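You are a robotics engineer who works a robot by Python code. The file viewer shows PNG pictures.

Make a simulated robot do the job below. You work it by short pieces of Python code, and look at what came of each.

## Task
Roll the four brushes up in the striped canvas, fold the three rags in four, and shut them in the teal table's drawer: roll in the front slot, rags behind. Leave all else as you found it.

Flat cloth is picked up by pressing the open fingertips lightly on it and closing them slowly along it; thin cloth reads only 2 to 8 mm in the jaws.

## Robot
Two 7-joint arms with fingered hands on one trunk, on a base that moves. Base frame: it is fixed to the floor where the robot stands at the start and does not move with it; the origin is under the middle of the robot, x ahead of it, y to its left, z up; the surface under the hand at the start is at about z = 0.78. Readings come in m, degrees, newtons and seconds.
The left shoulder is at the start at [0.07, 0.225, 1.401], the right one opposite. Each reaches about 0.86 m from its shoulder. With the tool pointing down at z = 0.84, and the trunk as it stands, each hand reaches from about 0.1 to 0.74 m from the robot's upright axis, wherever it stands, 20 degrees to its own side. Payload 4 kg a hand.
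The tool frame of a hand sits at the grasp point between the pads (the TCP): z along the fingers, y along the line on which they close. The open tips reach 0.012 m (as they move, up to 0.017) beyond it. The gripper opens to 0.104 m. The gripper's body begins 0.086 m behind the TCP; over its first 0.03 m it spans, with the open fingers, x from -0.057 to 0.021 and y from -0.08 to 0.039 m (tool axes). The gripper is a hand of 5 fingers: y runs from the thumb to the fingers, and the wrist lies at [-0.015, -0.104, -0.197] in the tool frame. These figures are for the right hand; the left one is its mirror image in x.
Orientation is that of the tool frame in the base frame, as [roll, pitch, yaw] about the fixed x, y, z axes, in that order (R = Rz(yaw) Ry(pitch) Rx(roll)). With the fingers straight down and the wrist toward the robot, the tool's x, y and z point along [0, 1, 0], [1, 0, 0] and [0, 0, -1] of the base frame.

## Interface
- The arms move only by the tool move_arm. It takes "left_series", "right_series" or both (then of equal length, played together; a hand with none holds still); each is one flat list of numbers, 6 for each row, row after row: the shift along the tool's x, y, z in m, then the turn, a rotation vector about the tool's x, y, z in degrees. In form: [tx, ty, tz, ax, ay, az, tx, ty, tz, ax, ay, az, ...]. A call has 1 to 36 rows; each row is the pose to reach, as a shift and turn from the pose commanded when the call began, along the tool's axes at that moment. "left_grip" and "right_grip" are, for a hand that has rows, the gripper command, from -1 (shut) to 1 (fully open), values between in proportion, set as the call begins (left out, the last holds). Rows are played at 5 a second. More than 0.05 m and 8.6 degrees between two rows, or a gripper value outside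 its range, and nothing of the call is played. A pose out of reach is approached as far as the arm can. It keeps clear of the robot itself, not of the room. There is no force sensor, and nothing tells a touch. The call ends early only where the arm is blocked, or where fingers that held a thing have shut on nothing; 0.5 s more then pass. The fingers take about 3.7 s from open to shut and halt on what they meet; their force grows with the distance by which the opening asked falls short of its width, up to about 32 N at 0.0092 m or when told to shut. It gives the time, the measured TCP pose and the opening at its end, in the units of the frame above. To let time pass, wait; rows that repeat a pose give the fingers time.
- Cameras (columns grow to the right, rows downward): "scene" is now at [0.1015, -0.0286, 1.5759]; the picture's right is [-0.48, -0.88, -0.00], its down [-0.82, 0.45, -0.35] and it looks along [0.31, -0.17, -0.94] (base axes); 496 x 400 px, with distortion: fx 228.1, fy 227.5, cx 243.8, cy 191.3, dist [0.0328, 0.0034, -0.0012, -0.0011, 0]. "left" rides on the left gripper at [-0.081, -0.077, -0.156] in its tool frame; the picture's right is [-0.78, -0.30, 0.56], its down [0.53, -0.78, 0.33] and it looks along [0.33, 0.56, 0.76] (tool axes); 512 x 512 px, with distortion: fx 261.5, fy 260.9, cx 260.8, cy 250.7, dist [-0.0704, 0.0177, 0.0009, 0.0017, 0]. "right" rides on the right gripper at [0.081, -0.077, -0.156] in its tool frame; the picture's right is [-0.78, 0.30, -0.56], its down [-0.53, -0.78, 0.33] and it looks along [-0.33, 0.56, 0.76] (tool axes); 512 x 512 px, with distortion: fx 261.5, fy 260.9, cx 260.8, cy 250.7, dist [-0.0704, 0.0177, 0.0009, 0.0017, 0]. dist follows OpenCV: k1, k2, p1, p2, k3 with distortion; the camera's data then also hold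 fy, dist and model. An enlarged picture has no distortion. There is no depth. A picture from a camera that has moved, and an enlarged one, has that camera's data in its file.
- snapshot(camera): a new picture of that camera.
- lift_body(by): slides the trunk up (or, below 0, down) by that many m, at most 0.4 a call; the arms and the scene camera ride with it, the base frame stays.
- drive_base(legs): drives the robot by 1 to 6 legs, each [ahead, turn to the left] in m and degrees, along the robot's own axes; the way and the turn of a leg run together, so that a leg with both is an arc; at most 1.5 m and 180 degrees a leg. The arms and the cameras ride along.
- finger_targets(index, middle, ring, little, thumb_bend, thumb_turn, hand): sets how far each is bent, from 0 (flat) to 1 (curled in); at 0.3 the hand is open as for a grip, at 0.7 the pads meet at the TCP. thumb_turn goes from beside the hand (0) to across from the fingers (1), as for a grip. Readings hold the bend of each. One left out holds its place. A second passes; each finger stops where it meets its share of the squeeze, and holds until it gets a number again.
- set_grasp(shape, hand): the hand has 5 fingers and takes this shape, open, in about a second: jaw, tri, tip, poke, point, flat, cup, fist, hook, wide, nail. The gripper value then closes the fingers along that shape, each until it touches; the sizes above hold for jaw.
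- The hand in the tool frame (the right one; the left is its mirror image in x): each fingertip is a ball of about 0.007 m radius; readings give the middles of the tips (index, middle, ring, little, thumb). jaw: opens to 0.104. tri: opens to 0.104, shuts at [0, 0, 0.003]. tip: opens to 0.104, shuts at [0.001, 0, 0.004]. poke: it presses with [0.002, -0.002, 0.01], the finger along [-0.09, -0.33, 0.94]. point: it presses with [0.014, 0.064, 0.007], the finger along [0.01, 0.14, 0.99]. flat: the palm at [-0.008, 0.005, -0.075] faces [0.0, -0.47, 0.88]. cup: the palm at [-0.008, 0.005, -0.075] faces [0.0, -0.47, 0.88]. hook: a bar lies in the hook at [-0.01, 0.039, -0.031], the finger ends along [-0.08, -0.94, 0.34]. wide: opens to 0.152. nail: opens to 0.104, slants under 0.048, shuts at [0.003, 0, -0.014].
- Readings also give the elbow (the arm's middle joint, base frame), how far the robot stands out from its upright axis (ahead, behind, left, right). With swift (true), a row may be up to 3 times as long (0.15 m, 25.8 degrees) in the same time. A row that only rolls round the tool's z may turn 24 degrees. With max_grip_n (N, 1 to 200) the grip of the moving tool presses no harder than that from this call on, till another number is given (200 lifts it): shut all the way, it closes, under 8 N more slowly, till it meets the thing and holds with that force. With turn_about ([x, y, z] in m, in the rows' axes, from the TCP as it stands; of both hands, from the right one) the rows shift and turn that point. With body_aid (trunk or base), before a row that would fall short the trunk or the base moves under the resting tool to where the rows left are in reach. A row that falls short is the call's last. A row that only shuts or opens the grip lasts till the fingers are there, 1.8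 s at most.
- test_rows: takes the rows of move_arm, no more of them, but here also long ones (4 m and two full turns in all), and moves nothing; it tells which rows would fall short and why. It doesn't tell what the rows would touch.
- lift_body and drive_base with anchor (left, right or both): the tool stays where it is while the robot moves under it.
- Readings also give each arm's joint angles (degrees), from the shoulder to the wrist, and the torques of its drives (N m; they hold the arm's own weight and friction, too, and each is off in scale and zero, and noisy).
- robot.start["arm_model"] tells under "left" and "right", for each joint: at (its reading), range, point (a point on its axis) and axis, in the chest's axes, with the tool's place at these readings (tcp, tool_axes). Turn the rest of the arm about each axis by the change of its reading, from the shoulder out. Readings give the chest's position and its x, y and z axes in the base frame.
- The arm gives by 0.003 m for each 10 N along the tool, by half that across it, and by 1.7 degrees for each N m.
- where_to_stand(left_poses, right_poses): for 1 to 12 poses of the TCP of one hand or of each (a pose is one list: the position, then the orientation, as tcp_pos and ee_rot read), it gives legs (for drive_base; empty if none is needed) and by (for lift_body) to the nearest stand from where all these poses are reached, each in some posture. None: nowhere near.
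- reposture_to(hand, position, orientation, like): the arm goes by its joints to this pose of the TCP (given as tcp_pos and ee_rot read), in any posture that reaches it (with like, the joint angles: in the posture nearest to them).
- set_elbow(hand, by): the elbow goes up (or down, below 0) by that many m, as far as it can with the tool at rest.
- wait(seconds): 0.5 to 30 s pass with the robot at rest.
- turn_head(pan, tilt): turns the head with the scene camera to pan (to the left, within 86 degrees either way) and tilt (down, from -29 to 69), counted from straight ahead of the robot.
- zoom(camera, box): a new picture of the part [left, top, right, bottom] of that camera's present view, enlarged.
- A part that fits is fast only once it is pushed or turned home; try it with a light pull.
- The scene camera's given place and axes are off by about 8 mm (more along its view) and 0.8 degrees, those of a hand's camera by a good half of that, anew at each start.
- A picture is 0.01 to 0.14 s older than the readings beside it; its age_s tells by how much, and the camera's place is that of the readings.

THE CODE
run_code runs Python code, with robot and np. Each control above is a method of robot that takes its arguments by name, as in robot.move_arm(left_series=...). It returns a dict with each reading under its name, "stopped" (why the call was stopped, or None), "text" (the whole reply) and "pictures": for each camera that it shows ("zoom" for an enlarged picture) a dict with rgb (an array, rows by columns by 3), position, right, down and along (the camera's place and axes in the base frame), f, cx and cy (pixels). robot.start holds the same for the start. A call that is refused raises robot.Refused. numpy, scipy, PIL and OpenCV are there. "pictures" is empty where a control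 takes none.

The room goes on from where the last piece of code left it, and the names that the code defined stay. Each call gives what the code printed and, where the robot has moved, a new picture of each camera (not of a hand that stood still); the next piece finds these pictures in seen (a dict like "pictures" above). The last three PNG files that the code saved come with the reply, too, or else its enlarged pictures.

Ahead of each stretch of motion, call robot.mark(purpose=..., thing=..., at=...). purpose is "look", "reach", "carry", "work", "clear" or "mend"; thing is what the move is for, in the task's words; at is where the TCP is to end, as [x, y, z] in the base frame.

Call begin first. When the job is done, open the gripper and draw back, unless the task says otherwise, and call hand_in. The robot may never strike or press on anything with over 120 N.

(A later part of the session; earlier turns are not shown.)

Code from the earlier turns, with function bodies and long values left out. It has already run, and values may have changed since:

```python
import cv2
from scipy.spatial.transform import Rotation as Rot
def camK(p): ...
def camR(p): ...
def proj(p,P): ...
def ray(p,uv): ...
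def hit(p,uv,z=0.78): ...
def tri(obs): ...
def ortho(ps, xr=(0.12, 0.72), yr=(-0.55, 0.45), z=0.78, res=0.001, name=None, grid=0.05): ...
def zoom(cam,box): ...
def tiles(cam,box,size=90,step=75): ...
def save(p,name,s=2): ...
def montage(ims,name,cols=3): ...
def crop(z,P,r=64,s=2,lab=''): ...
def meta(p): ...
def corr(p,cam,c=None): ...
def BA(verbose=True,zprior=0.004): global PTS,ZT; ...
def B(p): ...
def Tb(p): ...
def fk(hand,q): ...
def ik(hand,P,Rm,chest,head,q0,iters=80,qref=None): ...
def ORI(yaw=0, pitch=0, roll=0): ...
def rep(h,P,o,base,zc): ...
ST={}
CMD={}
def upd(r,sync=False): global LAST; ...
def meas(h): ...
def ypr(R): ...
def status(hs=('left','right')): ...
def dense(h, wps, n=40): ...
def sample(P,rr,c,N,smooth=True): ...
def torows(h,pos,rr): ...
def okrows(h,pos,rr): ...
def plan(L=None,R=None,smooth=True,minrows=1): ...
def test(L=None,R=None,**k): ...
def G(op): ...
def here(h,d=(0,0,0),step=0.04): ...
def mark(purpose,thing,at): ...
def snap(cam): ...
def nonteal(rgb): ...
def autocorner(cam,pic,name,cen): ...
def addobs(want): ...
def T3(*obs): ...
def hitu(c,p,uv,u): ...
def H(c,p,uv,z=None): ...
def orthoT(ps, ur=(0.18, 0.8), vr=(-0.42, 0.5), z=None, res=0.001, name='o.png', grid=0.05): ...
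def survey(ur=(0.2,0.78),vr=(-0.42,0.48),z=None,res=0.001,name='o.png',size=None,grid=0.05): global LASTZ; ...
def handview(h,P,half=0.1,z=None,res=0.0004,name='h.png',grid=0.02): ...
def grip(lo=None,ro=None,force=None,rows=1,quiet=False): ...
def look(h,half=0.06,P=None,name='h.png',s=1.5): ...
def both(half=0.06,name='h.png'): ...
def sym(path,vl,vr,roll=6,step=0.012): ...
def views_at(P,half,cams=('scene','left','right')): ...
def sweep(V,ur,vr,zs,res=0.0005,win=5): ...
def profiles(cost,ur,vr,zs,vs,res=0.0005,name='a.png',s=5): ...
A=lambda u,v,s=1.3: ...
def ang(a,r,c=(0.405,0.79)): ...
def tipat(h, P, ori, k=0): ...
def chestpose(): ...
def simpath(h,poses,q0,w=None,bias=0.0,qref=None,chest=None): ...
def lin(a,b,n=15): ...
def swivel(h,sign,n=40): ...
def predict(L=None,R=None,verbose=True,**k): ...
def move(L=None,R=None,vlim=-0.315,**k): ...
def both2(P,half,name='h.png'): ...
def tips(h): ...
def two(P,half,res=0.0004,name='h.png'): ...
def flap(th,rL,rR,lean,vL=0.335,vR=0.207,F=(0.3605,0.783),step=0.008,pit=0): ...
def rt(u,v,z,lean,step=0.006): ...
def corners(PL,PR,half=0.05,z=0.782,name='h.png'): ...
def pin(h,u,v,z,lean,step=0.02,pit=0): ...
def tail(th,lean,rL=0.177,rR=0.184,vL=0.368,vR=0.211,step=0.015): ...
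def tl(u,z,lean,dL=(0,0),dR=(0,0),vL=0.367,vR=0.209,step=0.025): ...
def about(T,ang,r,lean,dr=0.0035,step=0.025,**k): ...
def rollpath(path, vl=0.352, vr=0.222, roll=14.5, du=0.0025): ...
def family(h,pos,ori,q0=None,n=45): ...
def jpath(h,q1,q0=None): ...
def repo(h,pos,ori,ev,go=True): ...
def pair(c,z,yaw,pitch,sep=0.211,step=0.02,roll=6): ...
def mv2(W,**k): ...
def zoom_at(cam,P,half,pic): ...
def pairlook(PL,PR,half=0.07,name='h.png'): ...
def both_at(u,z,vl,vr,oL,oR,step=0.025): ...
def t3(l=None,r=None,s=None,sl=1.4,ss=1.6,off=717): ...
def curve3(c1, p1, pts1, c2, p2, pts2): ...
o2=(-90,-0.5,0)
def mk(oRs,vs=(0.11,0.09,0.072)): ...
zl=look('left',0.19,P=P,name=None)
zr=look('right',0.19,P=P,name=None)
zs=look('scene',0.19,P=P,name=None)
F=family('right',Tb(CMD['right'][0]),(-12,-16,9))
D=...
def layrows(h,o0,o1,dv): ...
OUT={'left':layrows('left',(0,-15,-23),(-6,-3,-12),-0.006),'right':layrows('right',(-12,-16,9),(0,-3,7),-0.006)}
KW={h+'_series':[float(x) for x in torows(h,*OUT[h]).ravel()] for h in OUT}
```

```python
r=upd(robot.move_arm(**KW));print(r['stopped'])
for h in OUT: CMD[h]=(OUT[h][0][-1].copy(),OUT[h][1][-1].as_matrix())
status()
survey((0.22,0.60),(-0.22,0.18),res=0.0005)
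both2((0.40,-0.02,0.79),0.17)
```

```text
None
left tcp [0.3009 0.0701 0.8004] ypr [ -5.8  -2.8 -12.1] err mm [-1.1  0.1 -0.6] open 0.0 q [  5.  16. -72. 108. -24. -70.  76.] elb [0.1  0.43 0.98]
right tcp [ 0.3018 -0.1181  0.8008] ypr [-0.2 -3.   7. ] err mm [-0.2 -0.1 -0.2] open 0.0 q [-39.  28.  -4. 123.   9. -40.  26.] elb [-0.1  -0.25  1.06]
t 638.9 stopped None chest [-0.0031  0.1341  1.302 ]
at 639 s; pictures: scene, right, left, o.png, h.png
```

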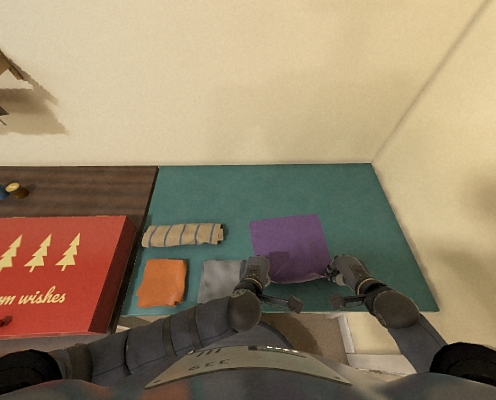

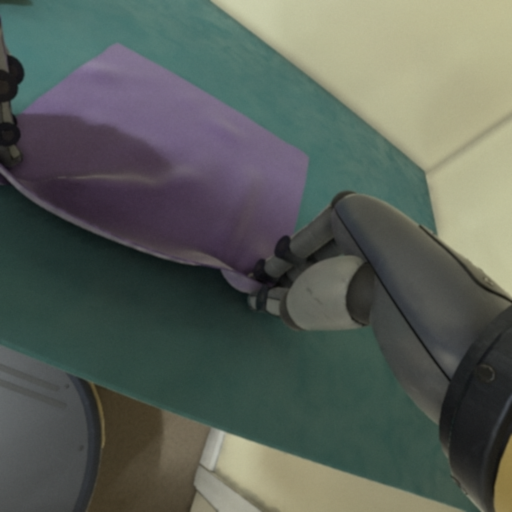

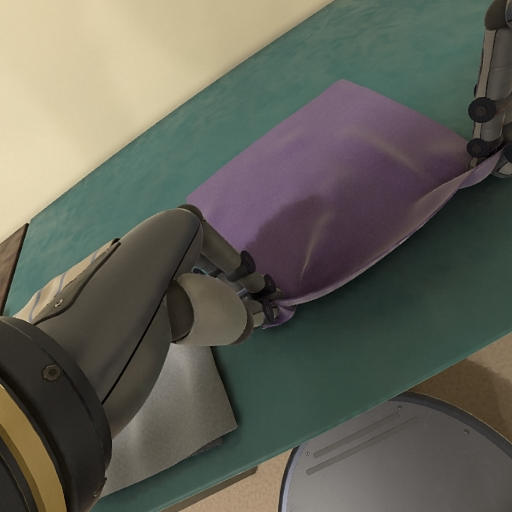

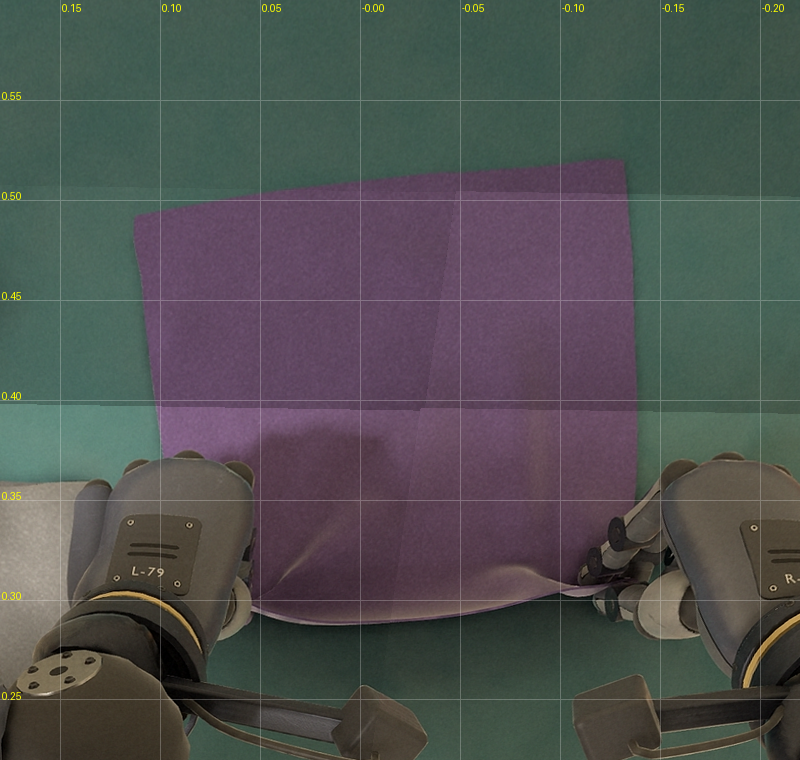

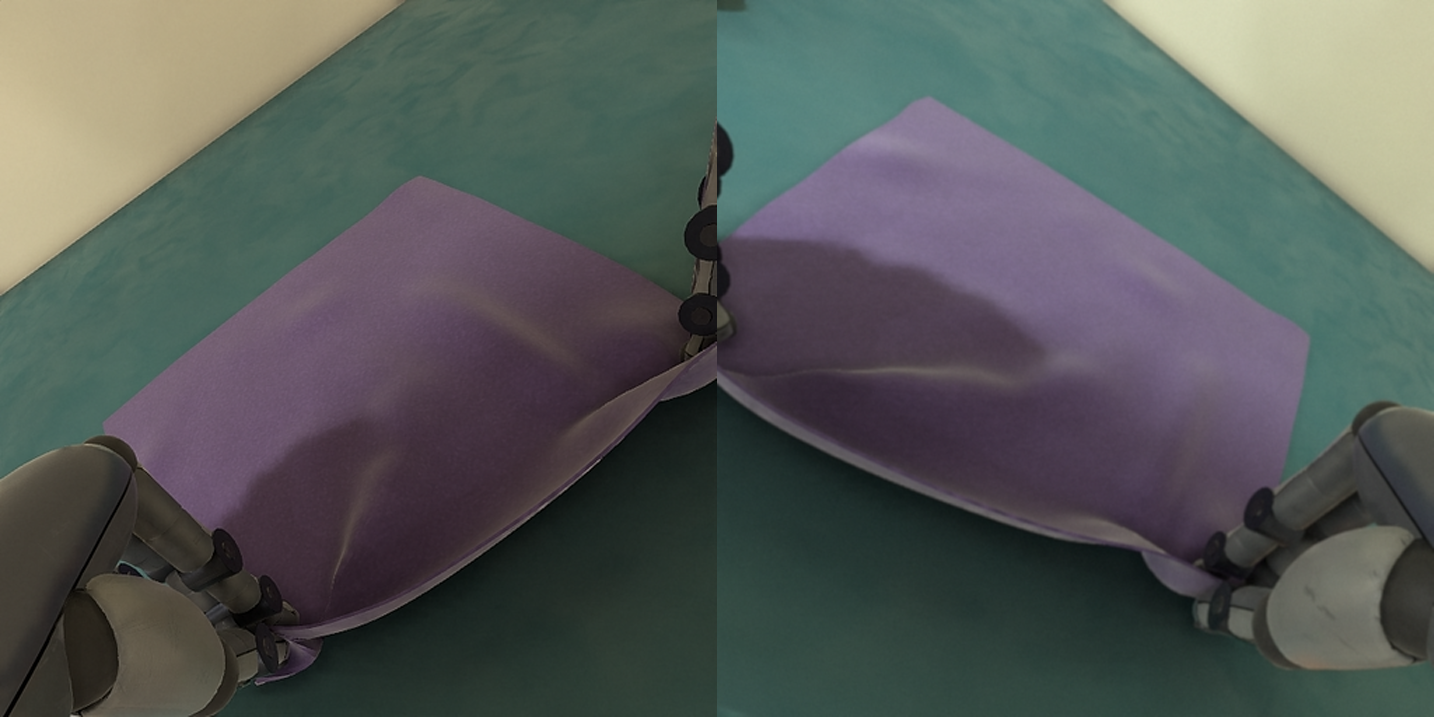

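```python
mark('clear','purple rag',(0.265,0.07,0.81))
move(L=[([0.279,0.071,0.80],(-6,-3,-12),0.004),([0.262,0.072,0.803],(-5,-3,-11),0.007)],R=[([0.282,-0.119,0.80],(0,-3,7),0.004),([0.268,-0.12,0.803],(0,-3,7),0.007)],lo=0.034,ro=0.034,quiet=True)
mark('reach','purple rag',(0.372,0.075,0.791))
move(L=[([0.272,0.074,0.828],(-2,-3,-9),0.015),([0.352,0.076,0.842],(4,-2.5,-7),0.02)],R=[([0.282,-0.12,0.828],(2,-3,7),0.015),([0.372,-0.119,0.842],(4,-2.5,7),0.02)],quiet=True)
survey((0.22,0.58),(-0.22,0.18),res=0.0005)
two((0.385,-0.02,0.782),0.16,res=0.0005)
```

```text
at 644 s; pictures: scene, right, left, o.png, h.png
```

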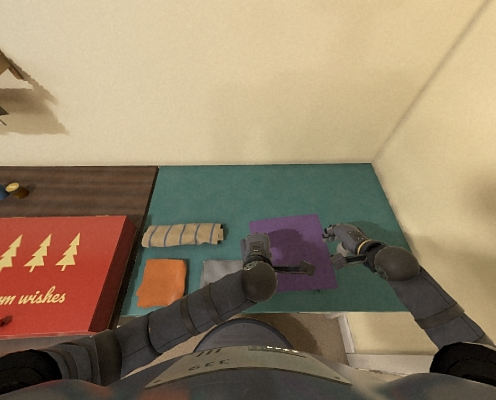

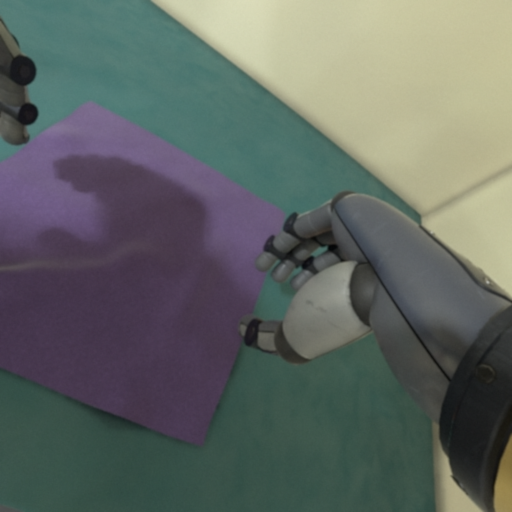

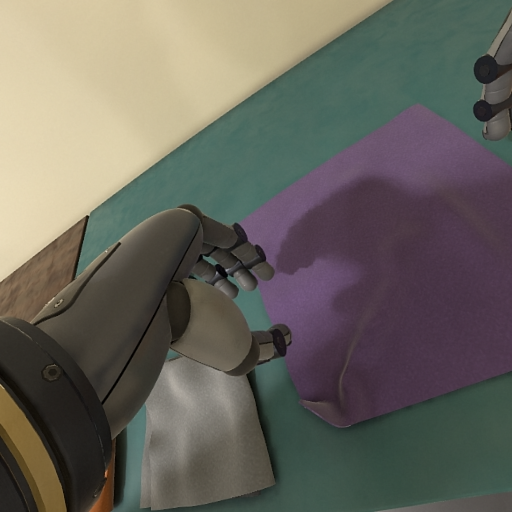

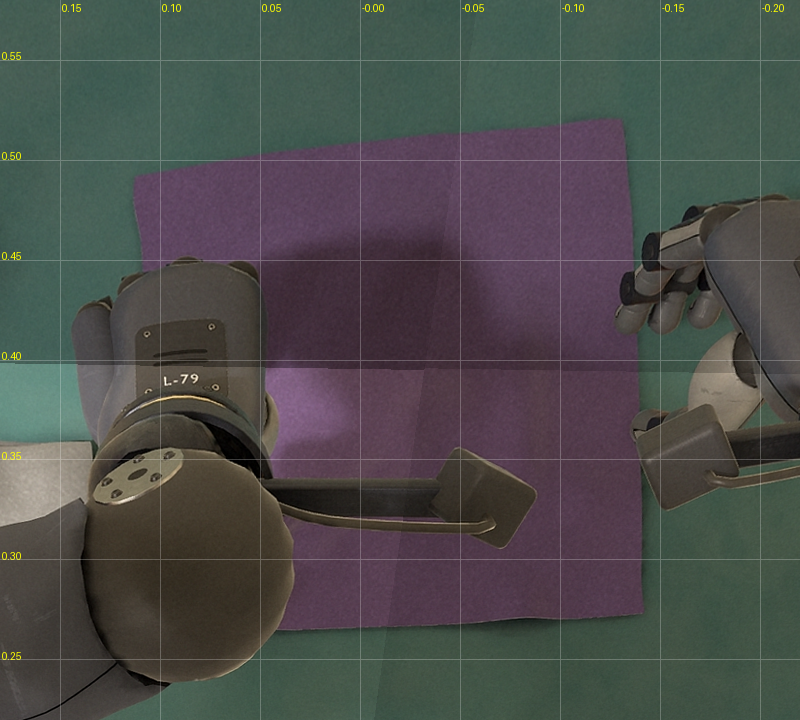

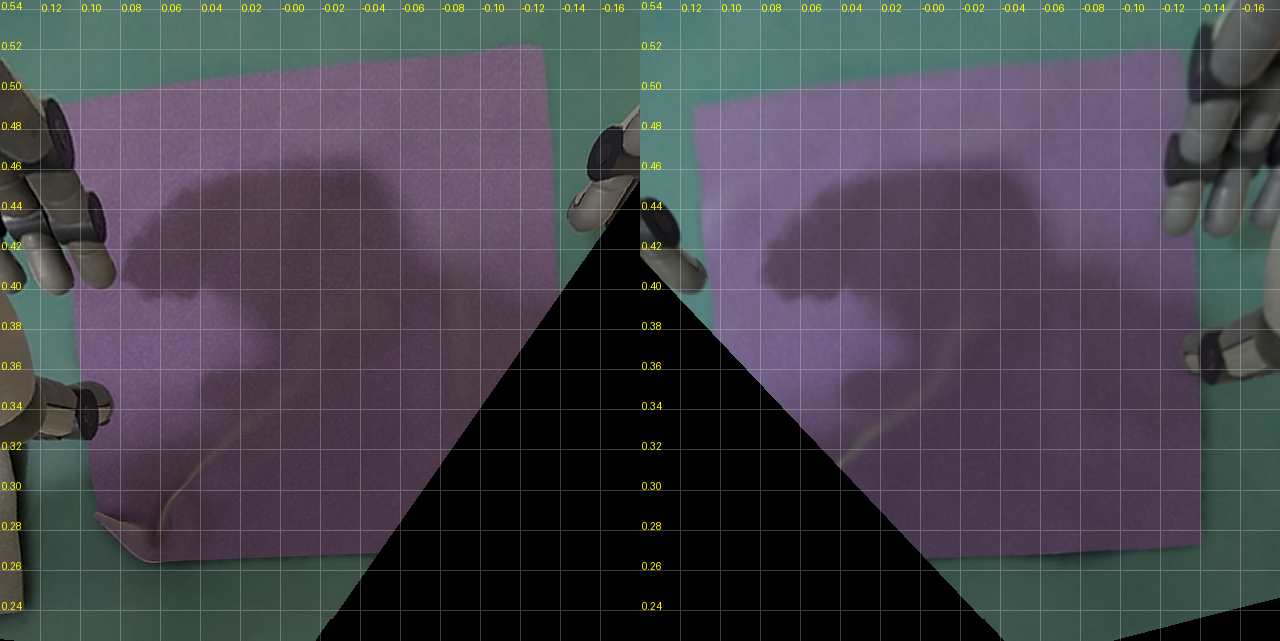

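```python
c=(0.3845,-0.0185);yw=5.5;sep=0.196
mv2([pair(c,0.809,yw,-2,sep,0.018,5),pair(c,0.7912,yw,-2,sep,0.006,5)],quiet=True)
print(tips('left').round(4));print(tips('right').round(4))
mark('work','fold the purple rag in half',(0.36,0.075,0.925))
grip(0,0,12,rows=7)
pairlook((0.374,0.07,0.785),(0.395,-0.11,0.785),0.08)
```

```text
[[0.399  0.075  0.7904]
 [0.3978 0.0917 0.7886]
 [0.3958 0.1091 0.7912]
 [0.3961 0.1251 0.8026]
 [0.3496 0.0775 0.7894]]
[[ 0.4176 -0.1073  0.7909]
 [ 0.4197 -0.1236  0.7886]
 [ 0.4205 -0.1418  0.7915]
 [ 0.4241 -0.1573  0.8029]
 [ 0.3694 -0.1178  0.789 ]]
left open 0.0 err [-1.2 -0.4  2.3] tips [[-8.2, 1.6, 4.0], [12.1, 3.7, 4.4], [28.1, 0.3, -0.4], [41.9, 1.2, -12.2], [-1.9, -12.2, 3.9]] t 649.4
right open 0.0 err [0.6 0.7 2.6] tips [[4.0, 2.7, 4.3], [-11.9, 1.7, 3.9], [-27.9, 0.8, 0.5], [-43.0, 1.6, -12.0], [-1.2, -10.6, 4.4]] t 649.4
at 649 s; pictures: scene, right, left, h.png
```

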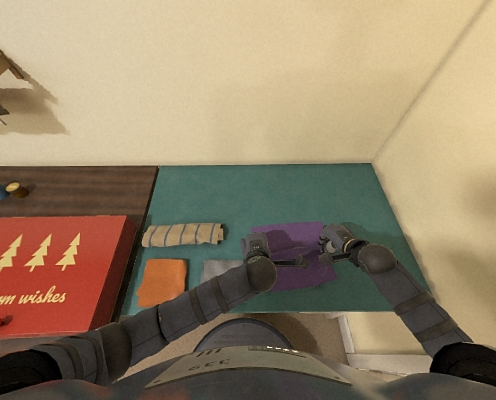

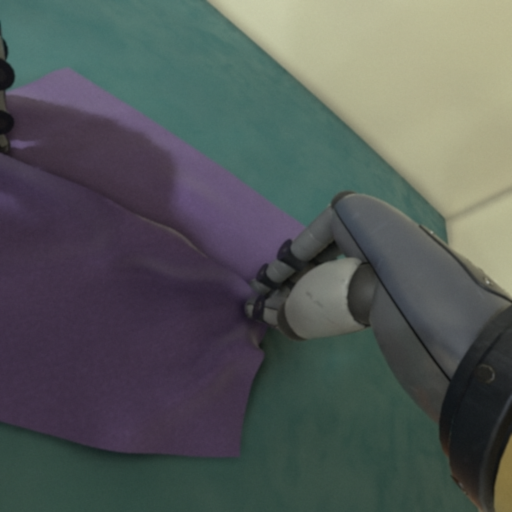

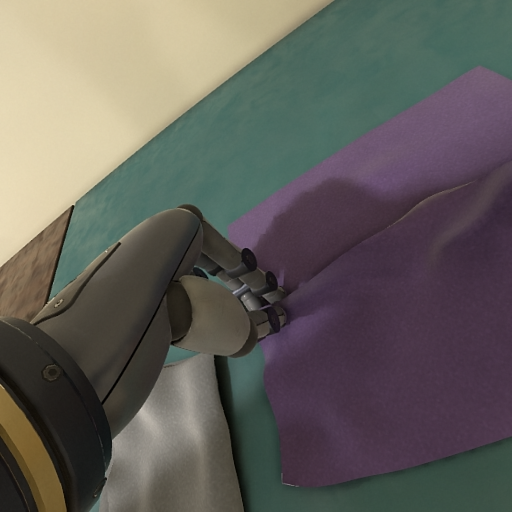

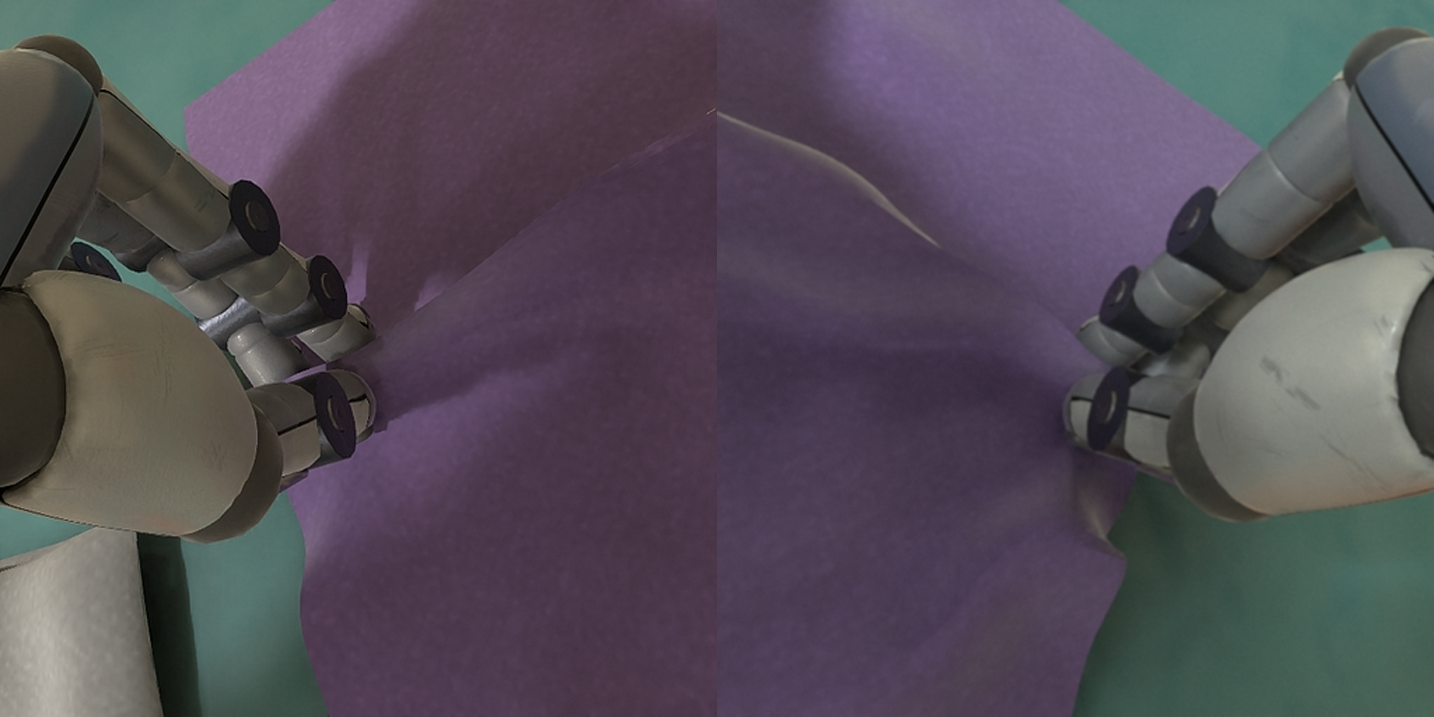

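```python
sep=0.2
mv2([pair((0.384,-0.0185),0.82,5,-2,0.198,0.012,5.5),pair((0.372,-0.02),0.875,2.5,-1,sep,0.022,6),pair((0.352,-0.022),0.925,0,0,sep,0.018,6)],quiet=True)
P=(0.352,-0.022,0.86)
zl=look('left',0.14,P=P,name=None);zr=look('right',0.14,P=P,name=None);zs=look('scene',0.16,P=P,name=None)
montage([cv2.resize(zl['rgb'],None,fx=1.4,fy=1.4),cv2.resize(zr['rgb'],None,fx=1.4,fy=1.4)],'h.png',2);save(zs,'s.png',1.6)
```

```text
at 653 s; pictures: scene, right, left, h.png, s.png
```

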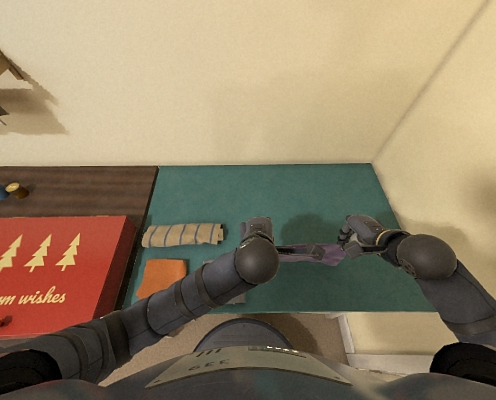

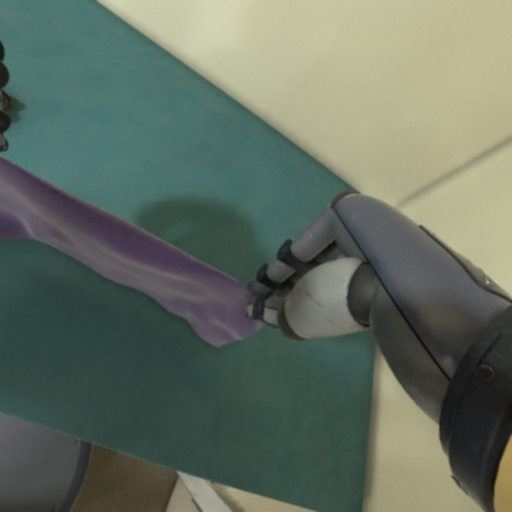

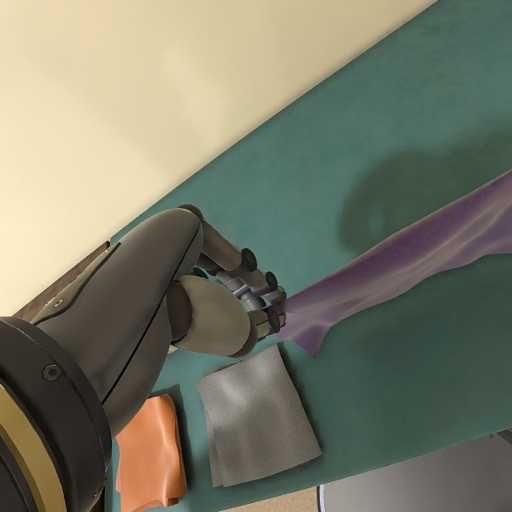

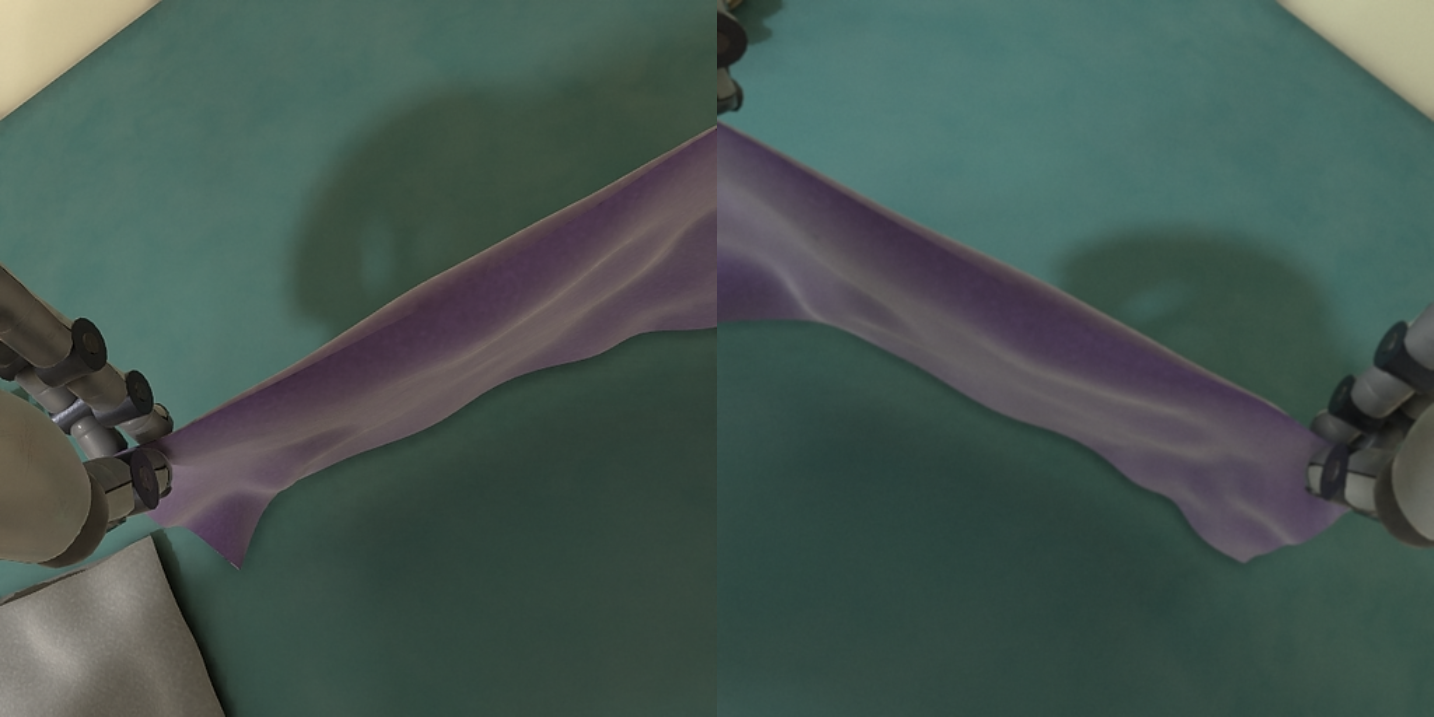

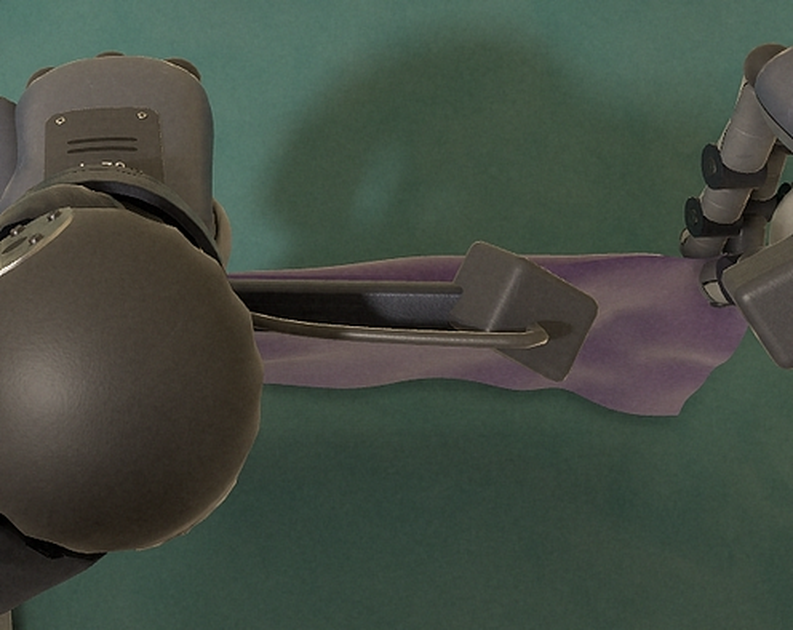

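```python
vc=-0.022
mv2([pair((0.336,vc),0.908,0,3,sep,0.02),pair((0.39,vc),0.868,0,12,sep,0.04),pair((0.44,vc),0.826,0,22,sep,0.032),pair((0.475,vc),0.801,0,30,sep,0.018)],quiet=True)
P=(0.43,vc,0.79)
both2(P,0.15)
survey((0.28,0.58),(-0.2,0.18),res=0.0005)
```

```text
at 655 s; pictures: scene, right, left, h.png, o.png
```

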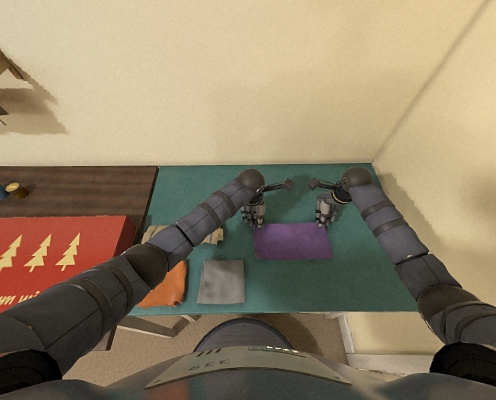

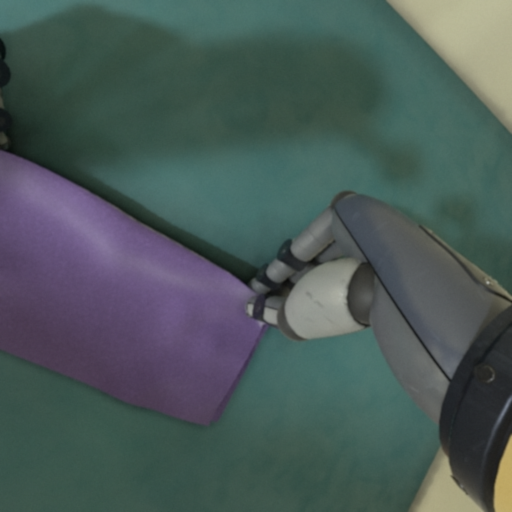

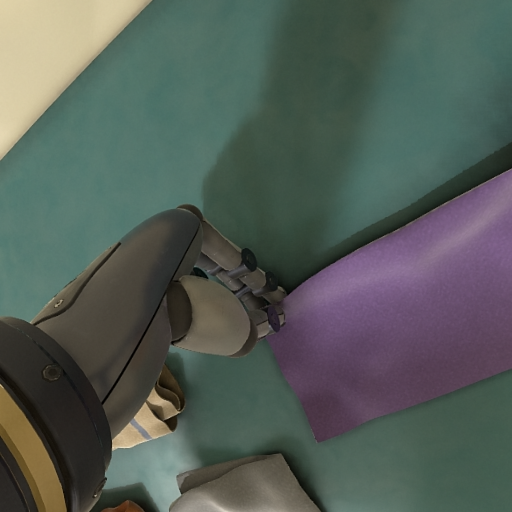

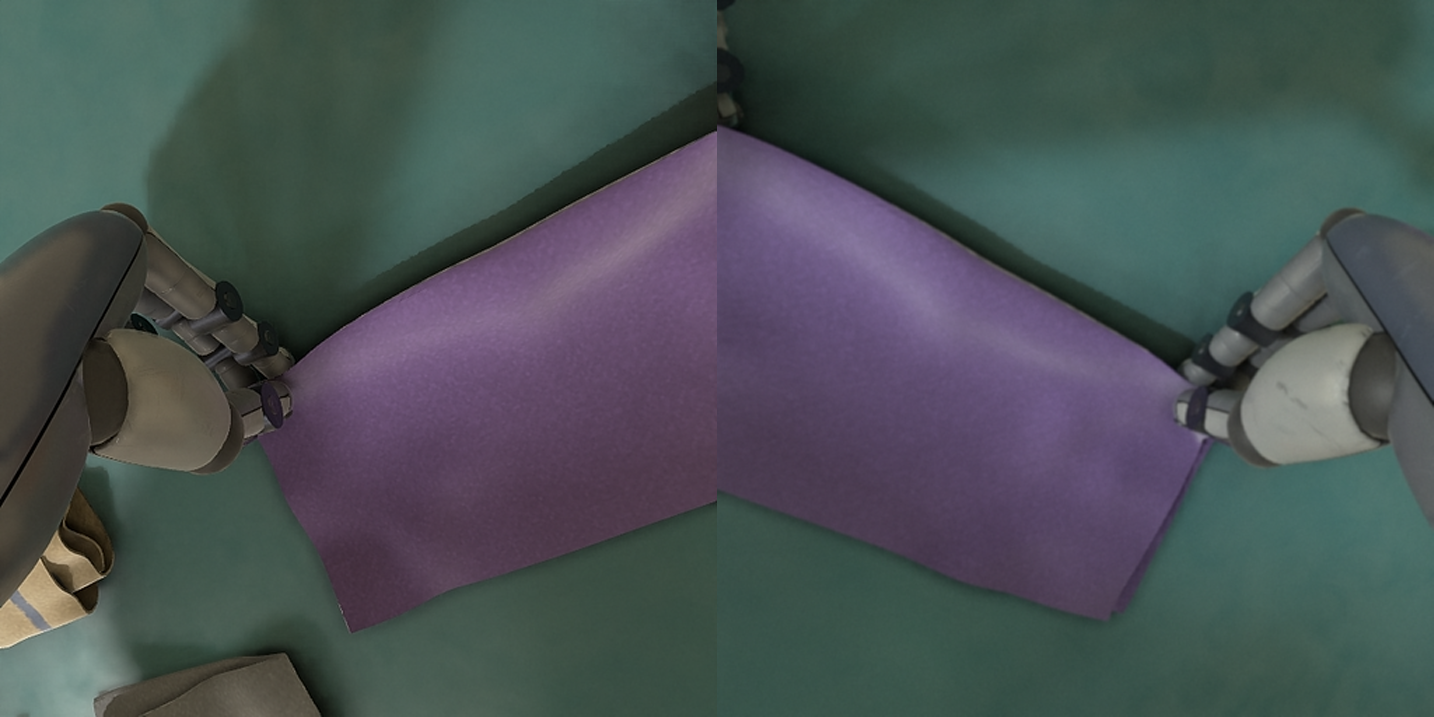

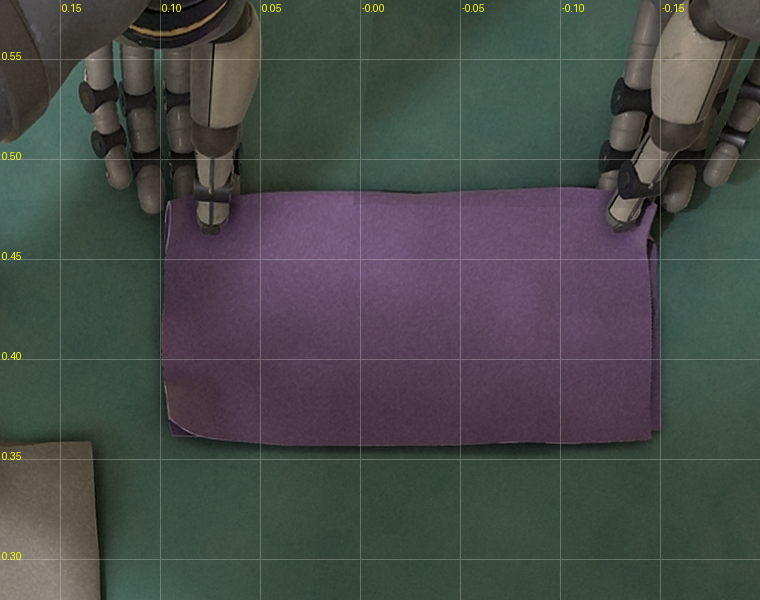

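```python
mark('clear','purple rag',(0.515,0.078,0.83))
mv2([pair((0.481,vc),0.804,0,30,sep,0.003),pair((0.493,vc),0.809,0,30,sep,0.006),pair((0.515,vc),0.826,0,27,sep,0.012)],lo=0.026,ro=0.026,quiet=True)
mark('reach','purple rag',(0.421,-0.025,0.791))
Lp=[([0.51,0.063,0.86],(-22,18,-4),0.025,16),([0.448,-0.008,0.865],(-80,0,0),0.025,16),([0.423,-0.023,0.84],(-90,-1,0),0.015)]
Rp=[([0.515,-0.15,0.865],(-3,14,2),0.025),([0.45,-0.215,0.88],(-8,-8,-3),0.03),([0.40,-0.225,0.875],(-10,-20,-5),0.02)]
predict(Lp,Rp,True)
move(L=Lp,R=Rp,lo=0.076)
survey((0.30,0.56),(-0.2,0.16),res=0.0005)
handview('left',(0.42,-0.025,0.783),0.14,res=0.0004)
```

```text
left end q [ 41.   3. -71.  75.  59. -55. -32.] elbow end [0.29 0.36 1.06] v range [0.335 0.368] zmin 1.057 wrist v min 0.085 wrist zmin 1.035
right end q [-31.  29.   3. 123.  -9. -41.  39.] elbow end [-0.07 -0.25  1.05] v range [-0.297 -0.229] zmin 1.033 wrist v min -0.202 wrist zmin 1.025
left tcp [ 0.4221 -0.0234  0.8393] ypr [-89.8  -1.   -0. ] err mm [-0.9 -0.4 -0.7] open 0.076 q [ 41.   3. -70.  75.  58. -55. -32.] elb [0.29 0.36 1.06]
right tcp [ 0.4001 -0.2248  0.8748] ypr [ -9.7 -20.1  -5.2] err mm [ 0.1  0.2 -0.2] open 0.0267 q [-31.  29.   4. 123.  -9. -41.  37.] elb [-0.07 -0.25  1.04]
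t 661.4 stopped None chest [-0.003   0.1342  1.3018]
at 661 s; pictures: scene, right, left, o.png, h.png
```

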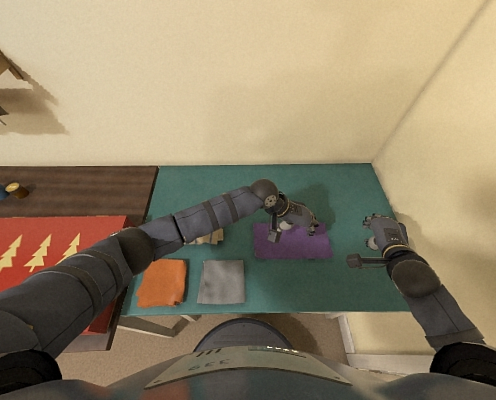

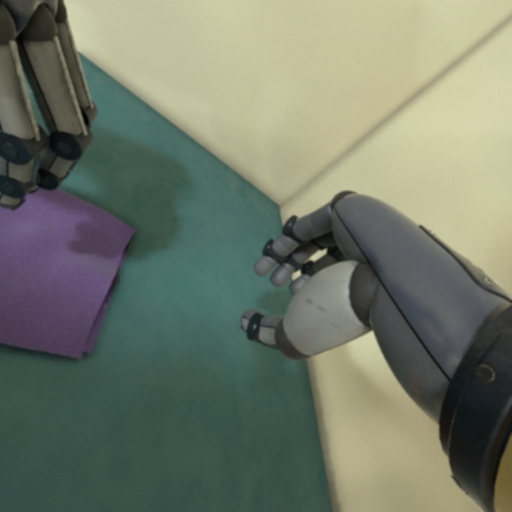

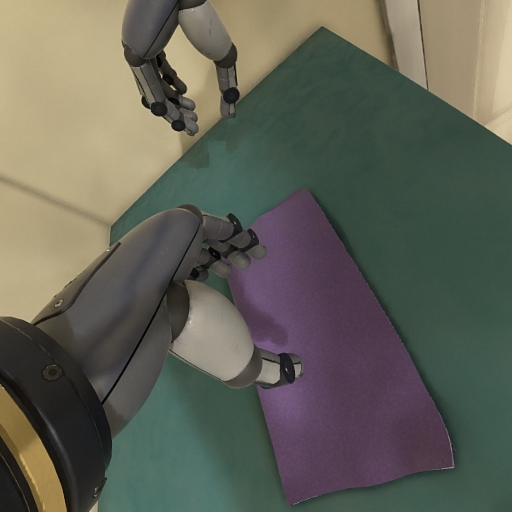

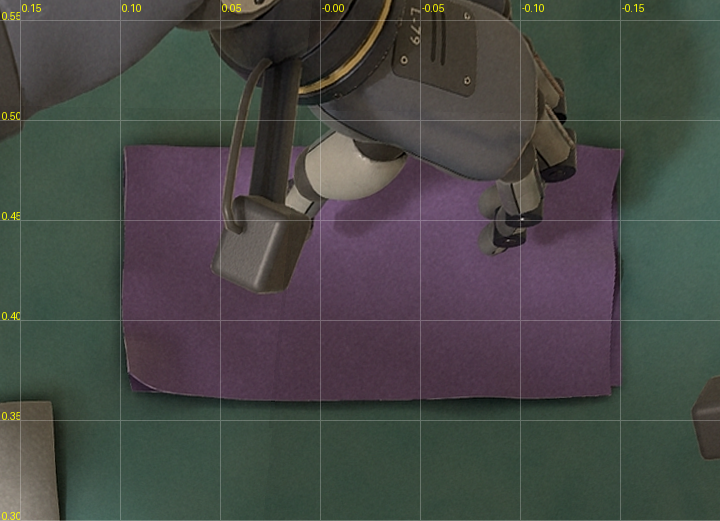

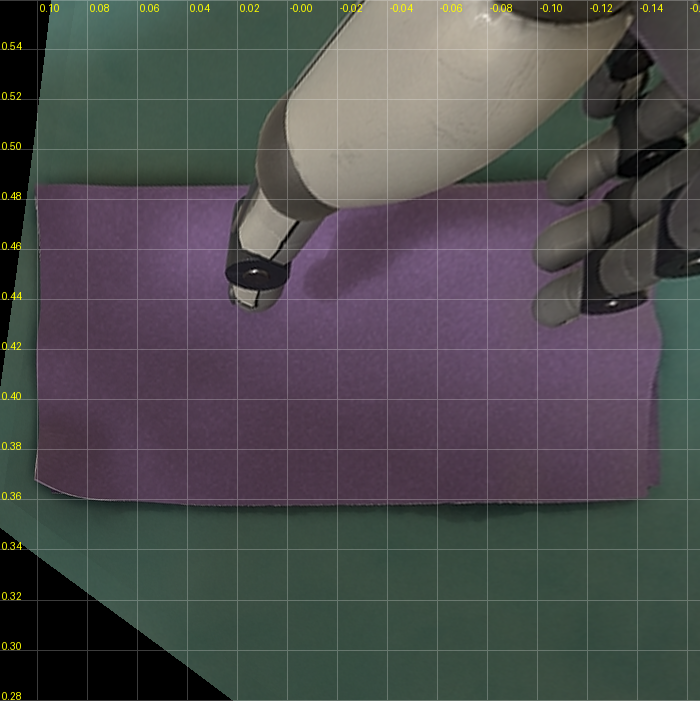

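```python
move(L=[([0.421,-0.022,0.806],o2,0.018),([0.421,-0.022,0.7912],o2,0.006)],quiet=True)
print(tips('left').round(4))
mark('work','fold the purple rag in four',(0.421,0.015,0.9))
move(L=[([0.421,0.015,0.7912],o2,0.01)],lo=0,force=12,minrows=14,quiet=True)
grip(0,None,12,rows=2)
handview('left',(0.42,0.005,0.783),0.14,res=0.0004)
look('right',0.12,P=(0.42,0.0,0.79),name='b.png')
```

```text
[[ 0.4155 -0.0681  0.7895]
 [ 0.4315 -0.0675  0.7894]
 [ 0.4483 -0.0691  0.7937]
 [ 0.4641 -0.0688  0.8069]
 [ 0.4208  0.0232  0.7893]]
left open 0.0 err [-0.6 -2.2  3.1] tips [[-4.4, 2.6, 4.9], [10.7, 2.3, 4.7], [26.6, -0.8, 0.3], [42.5, 42.8, -12.0], [0.7, -12.8, 4.0]] t 667.0
at 667 s; pictures: scene, left, h.png, b.png
```

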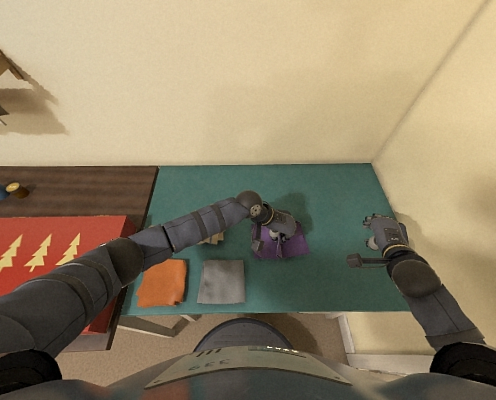

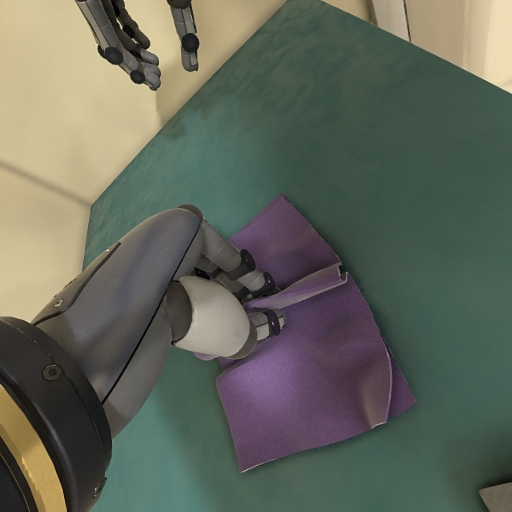

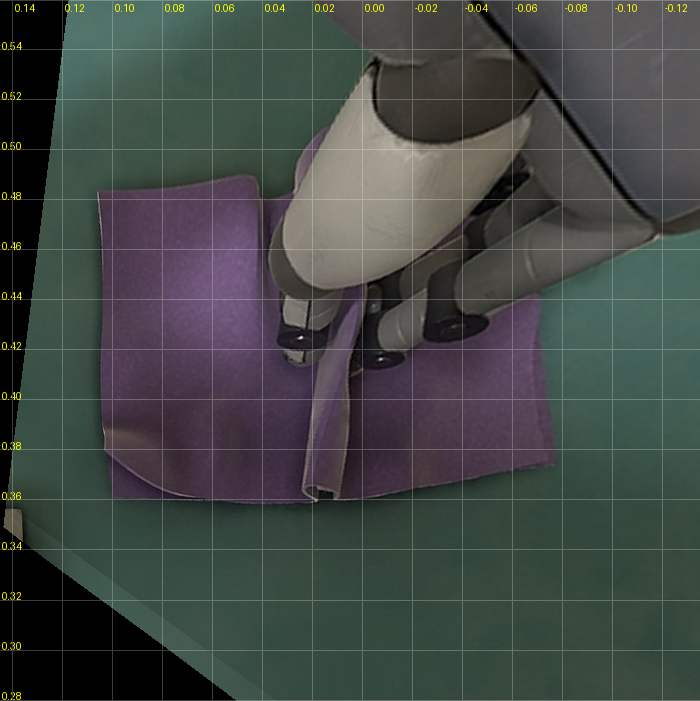

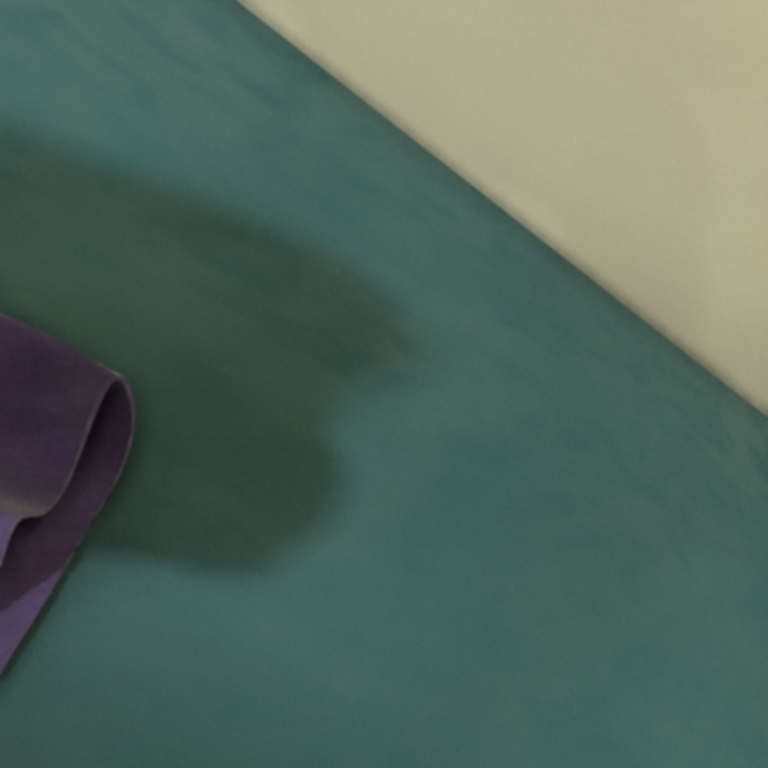

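```python
move(L=[([0.421,0.015,0.83],(-90,0,0),0.014),([0.42,0.03,0.885],(-90,0,0),0.02),([0.41,0.06,0.925],(-90,0,0),0.02)])
a=look('left',0.13,P=(0.41,0.06,0.885),name=None);b=look('scene',0.12,P=(0.41,0.06,0.885),name=None)
montage([cv2.resize(a['rgb'],(700,700),interpolation=cv2.INTER_CUBIC),cv2.resize(b['rgb'],(868,700),interpolation=cv2.INTER_CUBIC)],'h.png',2)
print({k:v for k,v in ST.items() if 'stand' in k or 'out' in k or 'base' in k or 'chest' in k})
```

```text
left tcp [0.4096 0.0604 0.9245] ypr [-89.7   0.    0. ] err mm [-0.4  0.4 -0.5] open 0.0 q [ 44.  18. -66. 100.  62. -66. -24.] elb [0.29 0.44 1.08]
t 669.4 stopped None chest [-0.0031  0.1344  1.3024]
{'stands out': [0.48, 0.27, 0.38, 0.46], 'chest position': [0.0196, 0.133, 1.3024], 'chest axes': [[0.9852, -0.1713, -0.0001], [0.1713, 0.9852, 0.0], [0.0001, 0.0, 1.0]], "left joints allow a turn about the tool's z of": [160.0, -110.0], "right joints allow a turn about the tool's z of": [50.0, -60.0], 'left hand out of reach, approached as far as the arm can': 'row 6 (row 6: joint 4 at its end (1 is at the shoulder); short by 0.005 m and 0.0 degrees)', 'right hand out of reach, approached as far as the arm can': 'row 1'}
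at 670 s; pictures: scene, left, h.png
```

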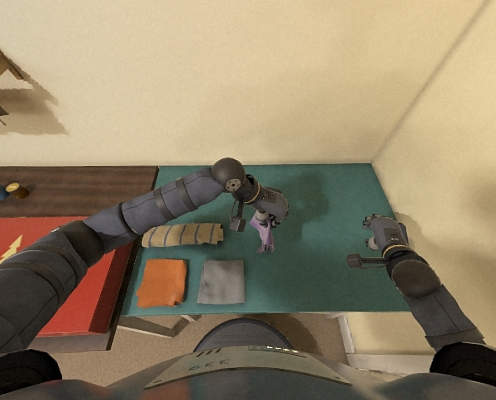

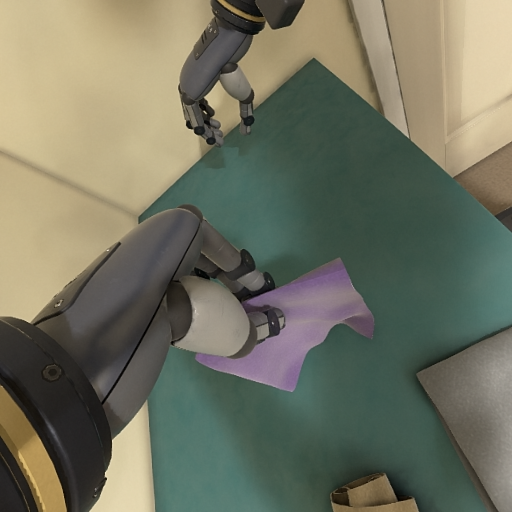

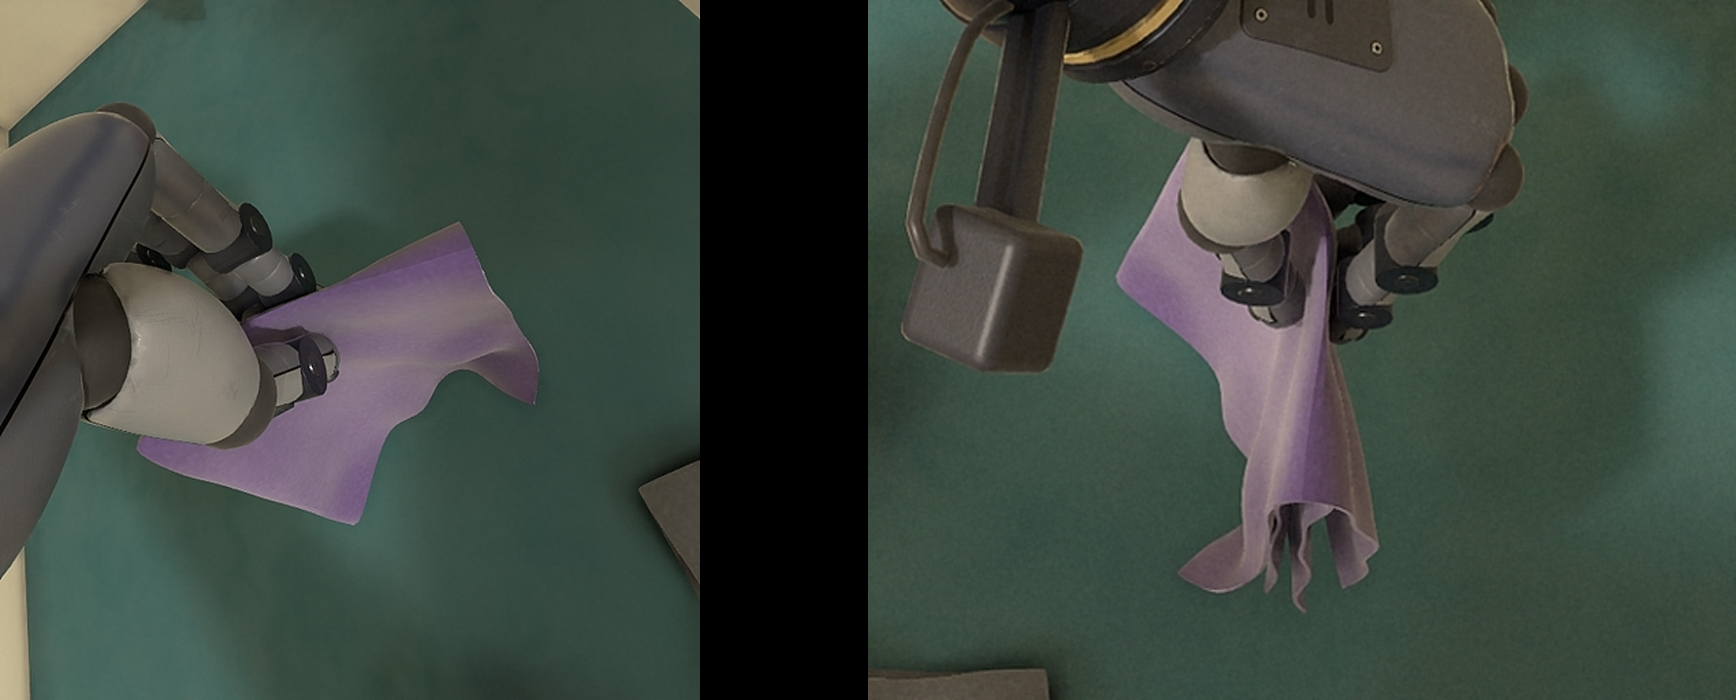

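```python
Rp=[([0.42,-0.15,0.885],(-4,-38,-2),0.03),([0.43,-0.09,0.885],(0,-58,0),0.025)]
Lp=[([0.415,0.09,0.93],(-90,0,0),0.02),([0.42,0.12,0.935],(-90,0,0),0.02)]
predict(Lp,Rp,True);test(Lp,Rp)
```

```text
left end q [ 44.  27. -63. 104.  68. -67. -29.] elbow end [0.28 0.49 1.09] v range [0.447 0.492] zmin 1.079 wrist v min 0.169 wrist zmin 1.123
right end q [-29. -10.  11. 104. -36.  26.  32.] elbow end [-0.08 -0.04  1.01] v range [-0.238 -0.037] zmin 1.009 wrist v min -0.185 wrist zmin 0.901
rows 7 every row is in reach
left fingertips at the last pose, as now bent (base frame): [[0.428, 0.045, 0.93], [0.444, 0.044, 0.929], [0.46, 0.043, 0.934], [0.469, -0.002, 0.946], [0.436, 0.059, 0.93]]
right fingertips at the last pose, as now bent (base frame): [[0.424, -0.158, 0.9], [0.421, -0.174, 0.9], [0.415, -0.19, 0.902], [0.404, -0.204, 0.911], [0.4, -0.16, 0.866]]
at 670 s; pictures: scene
```

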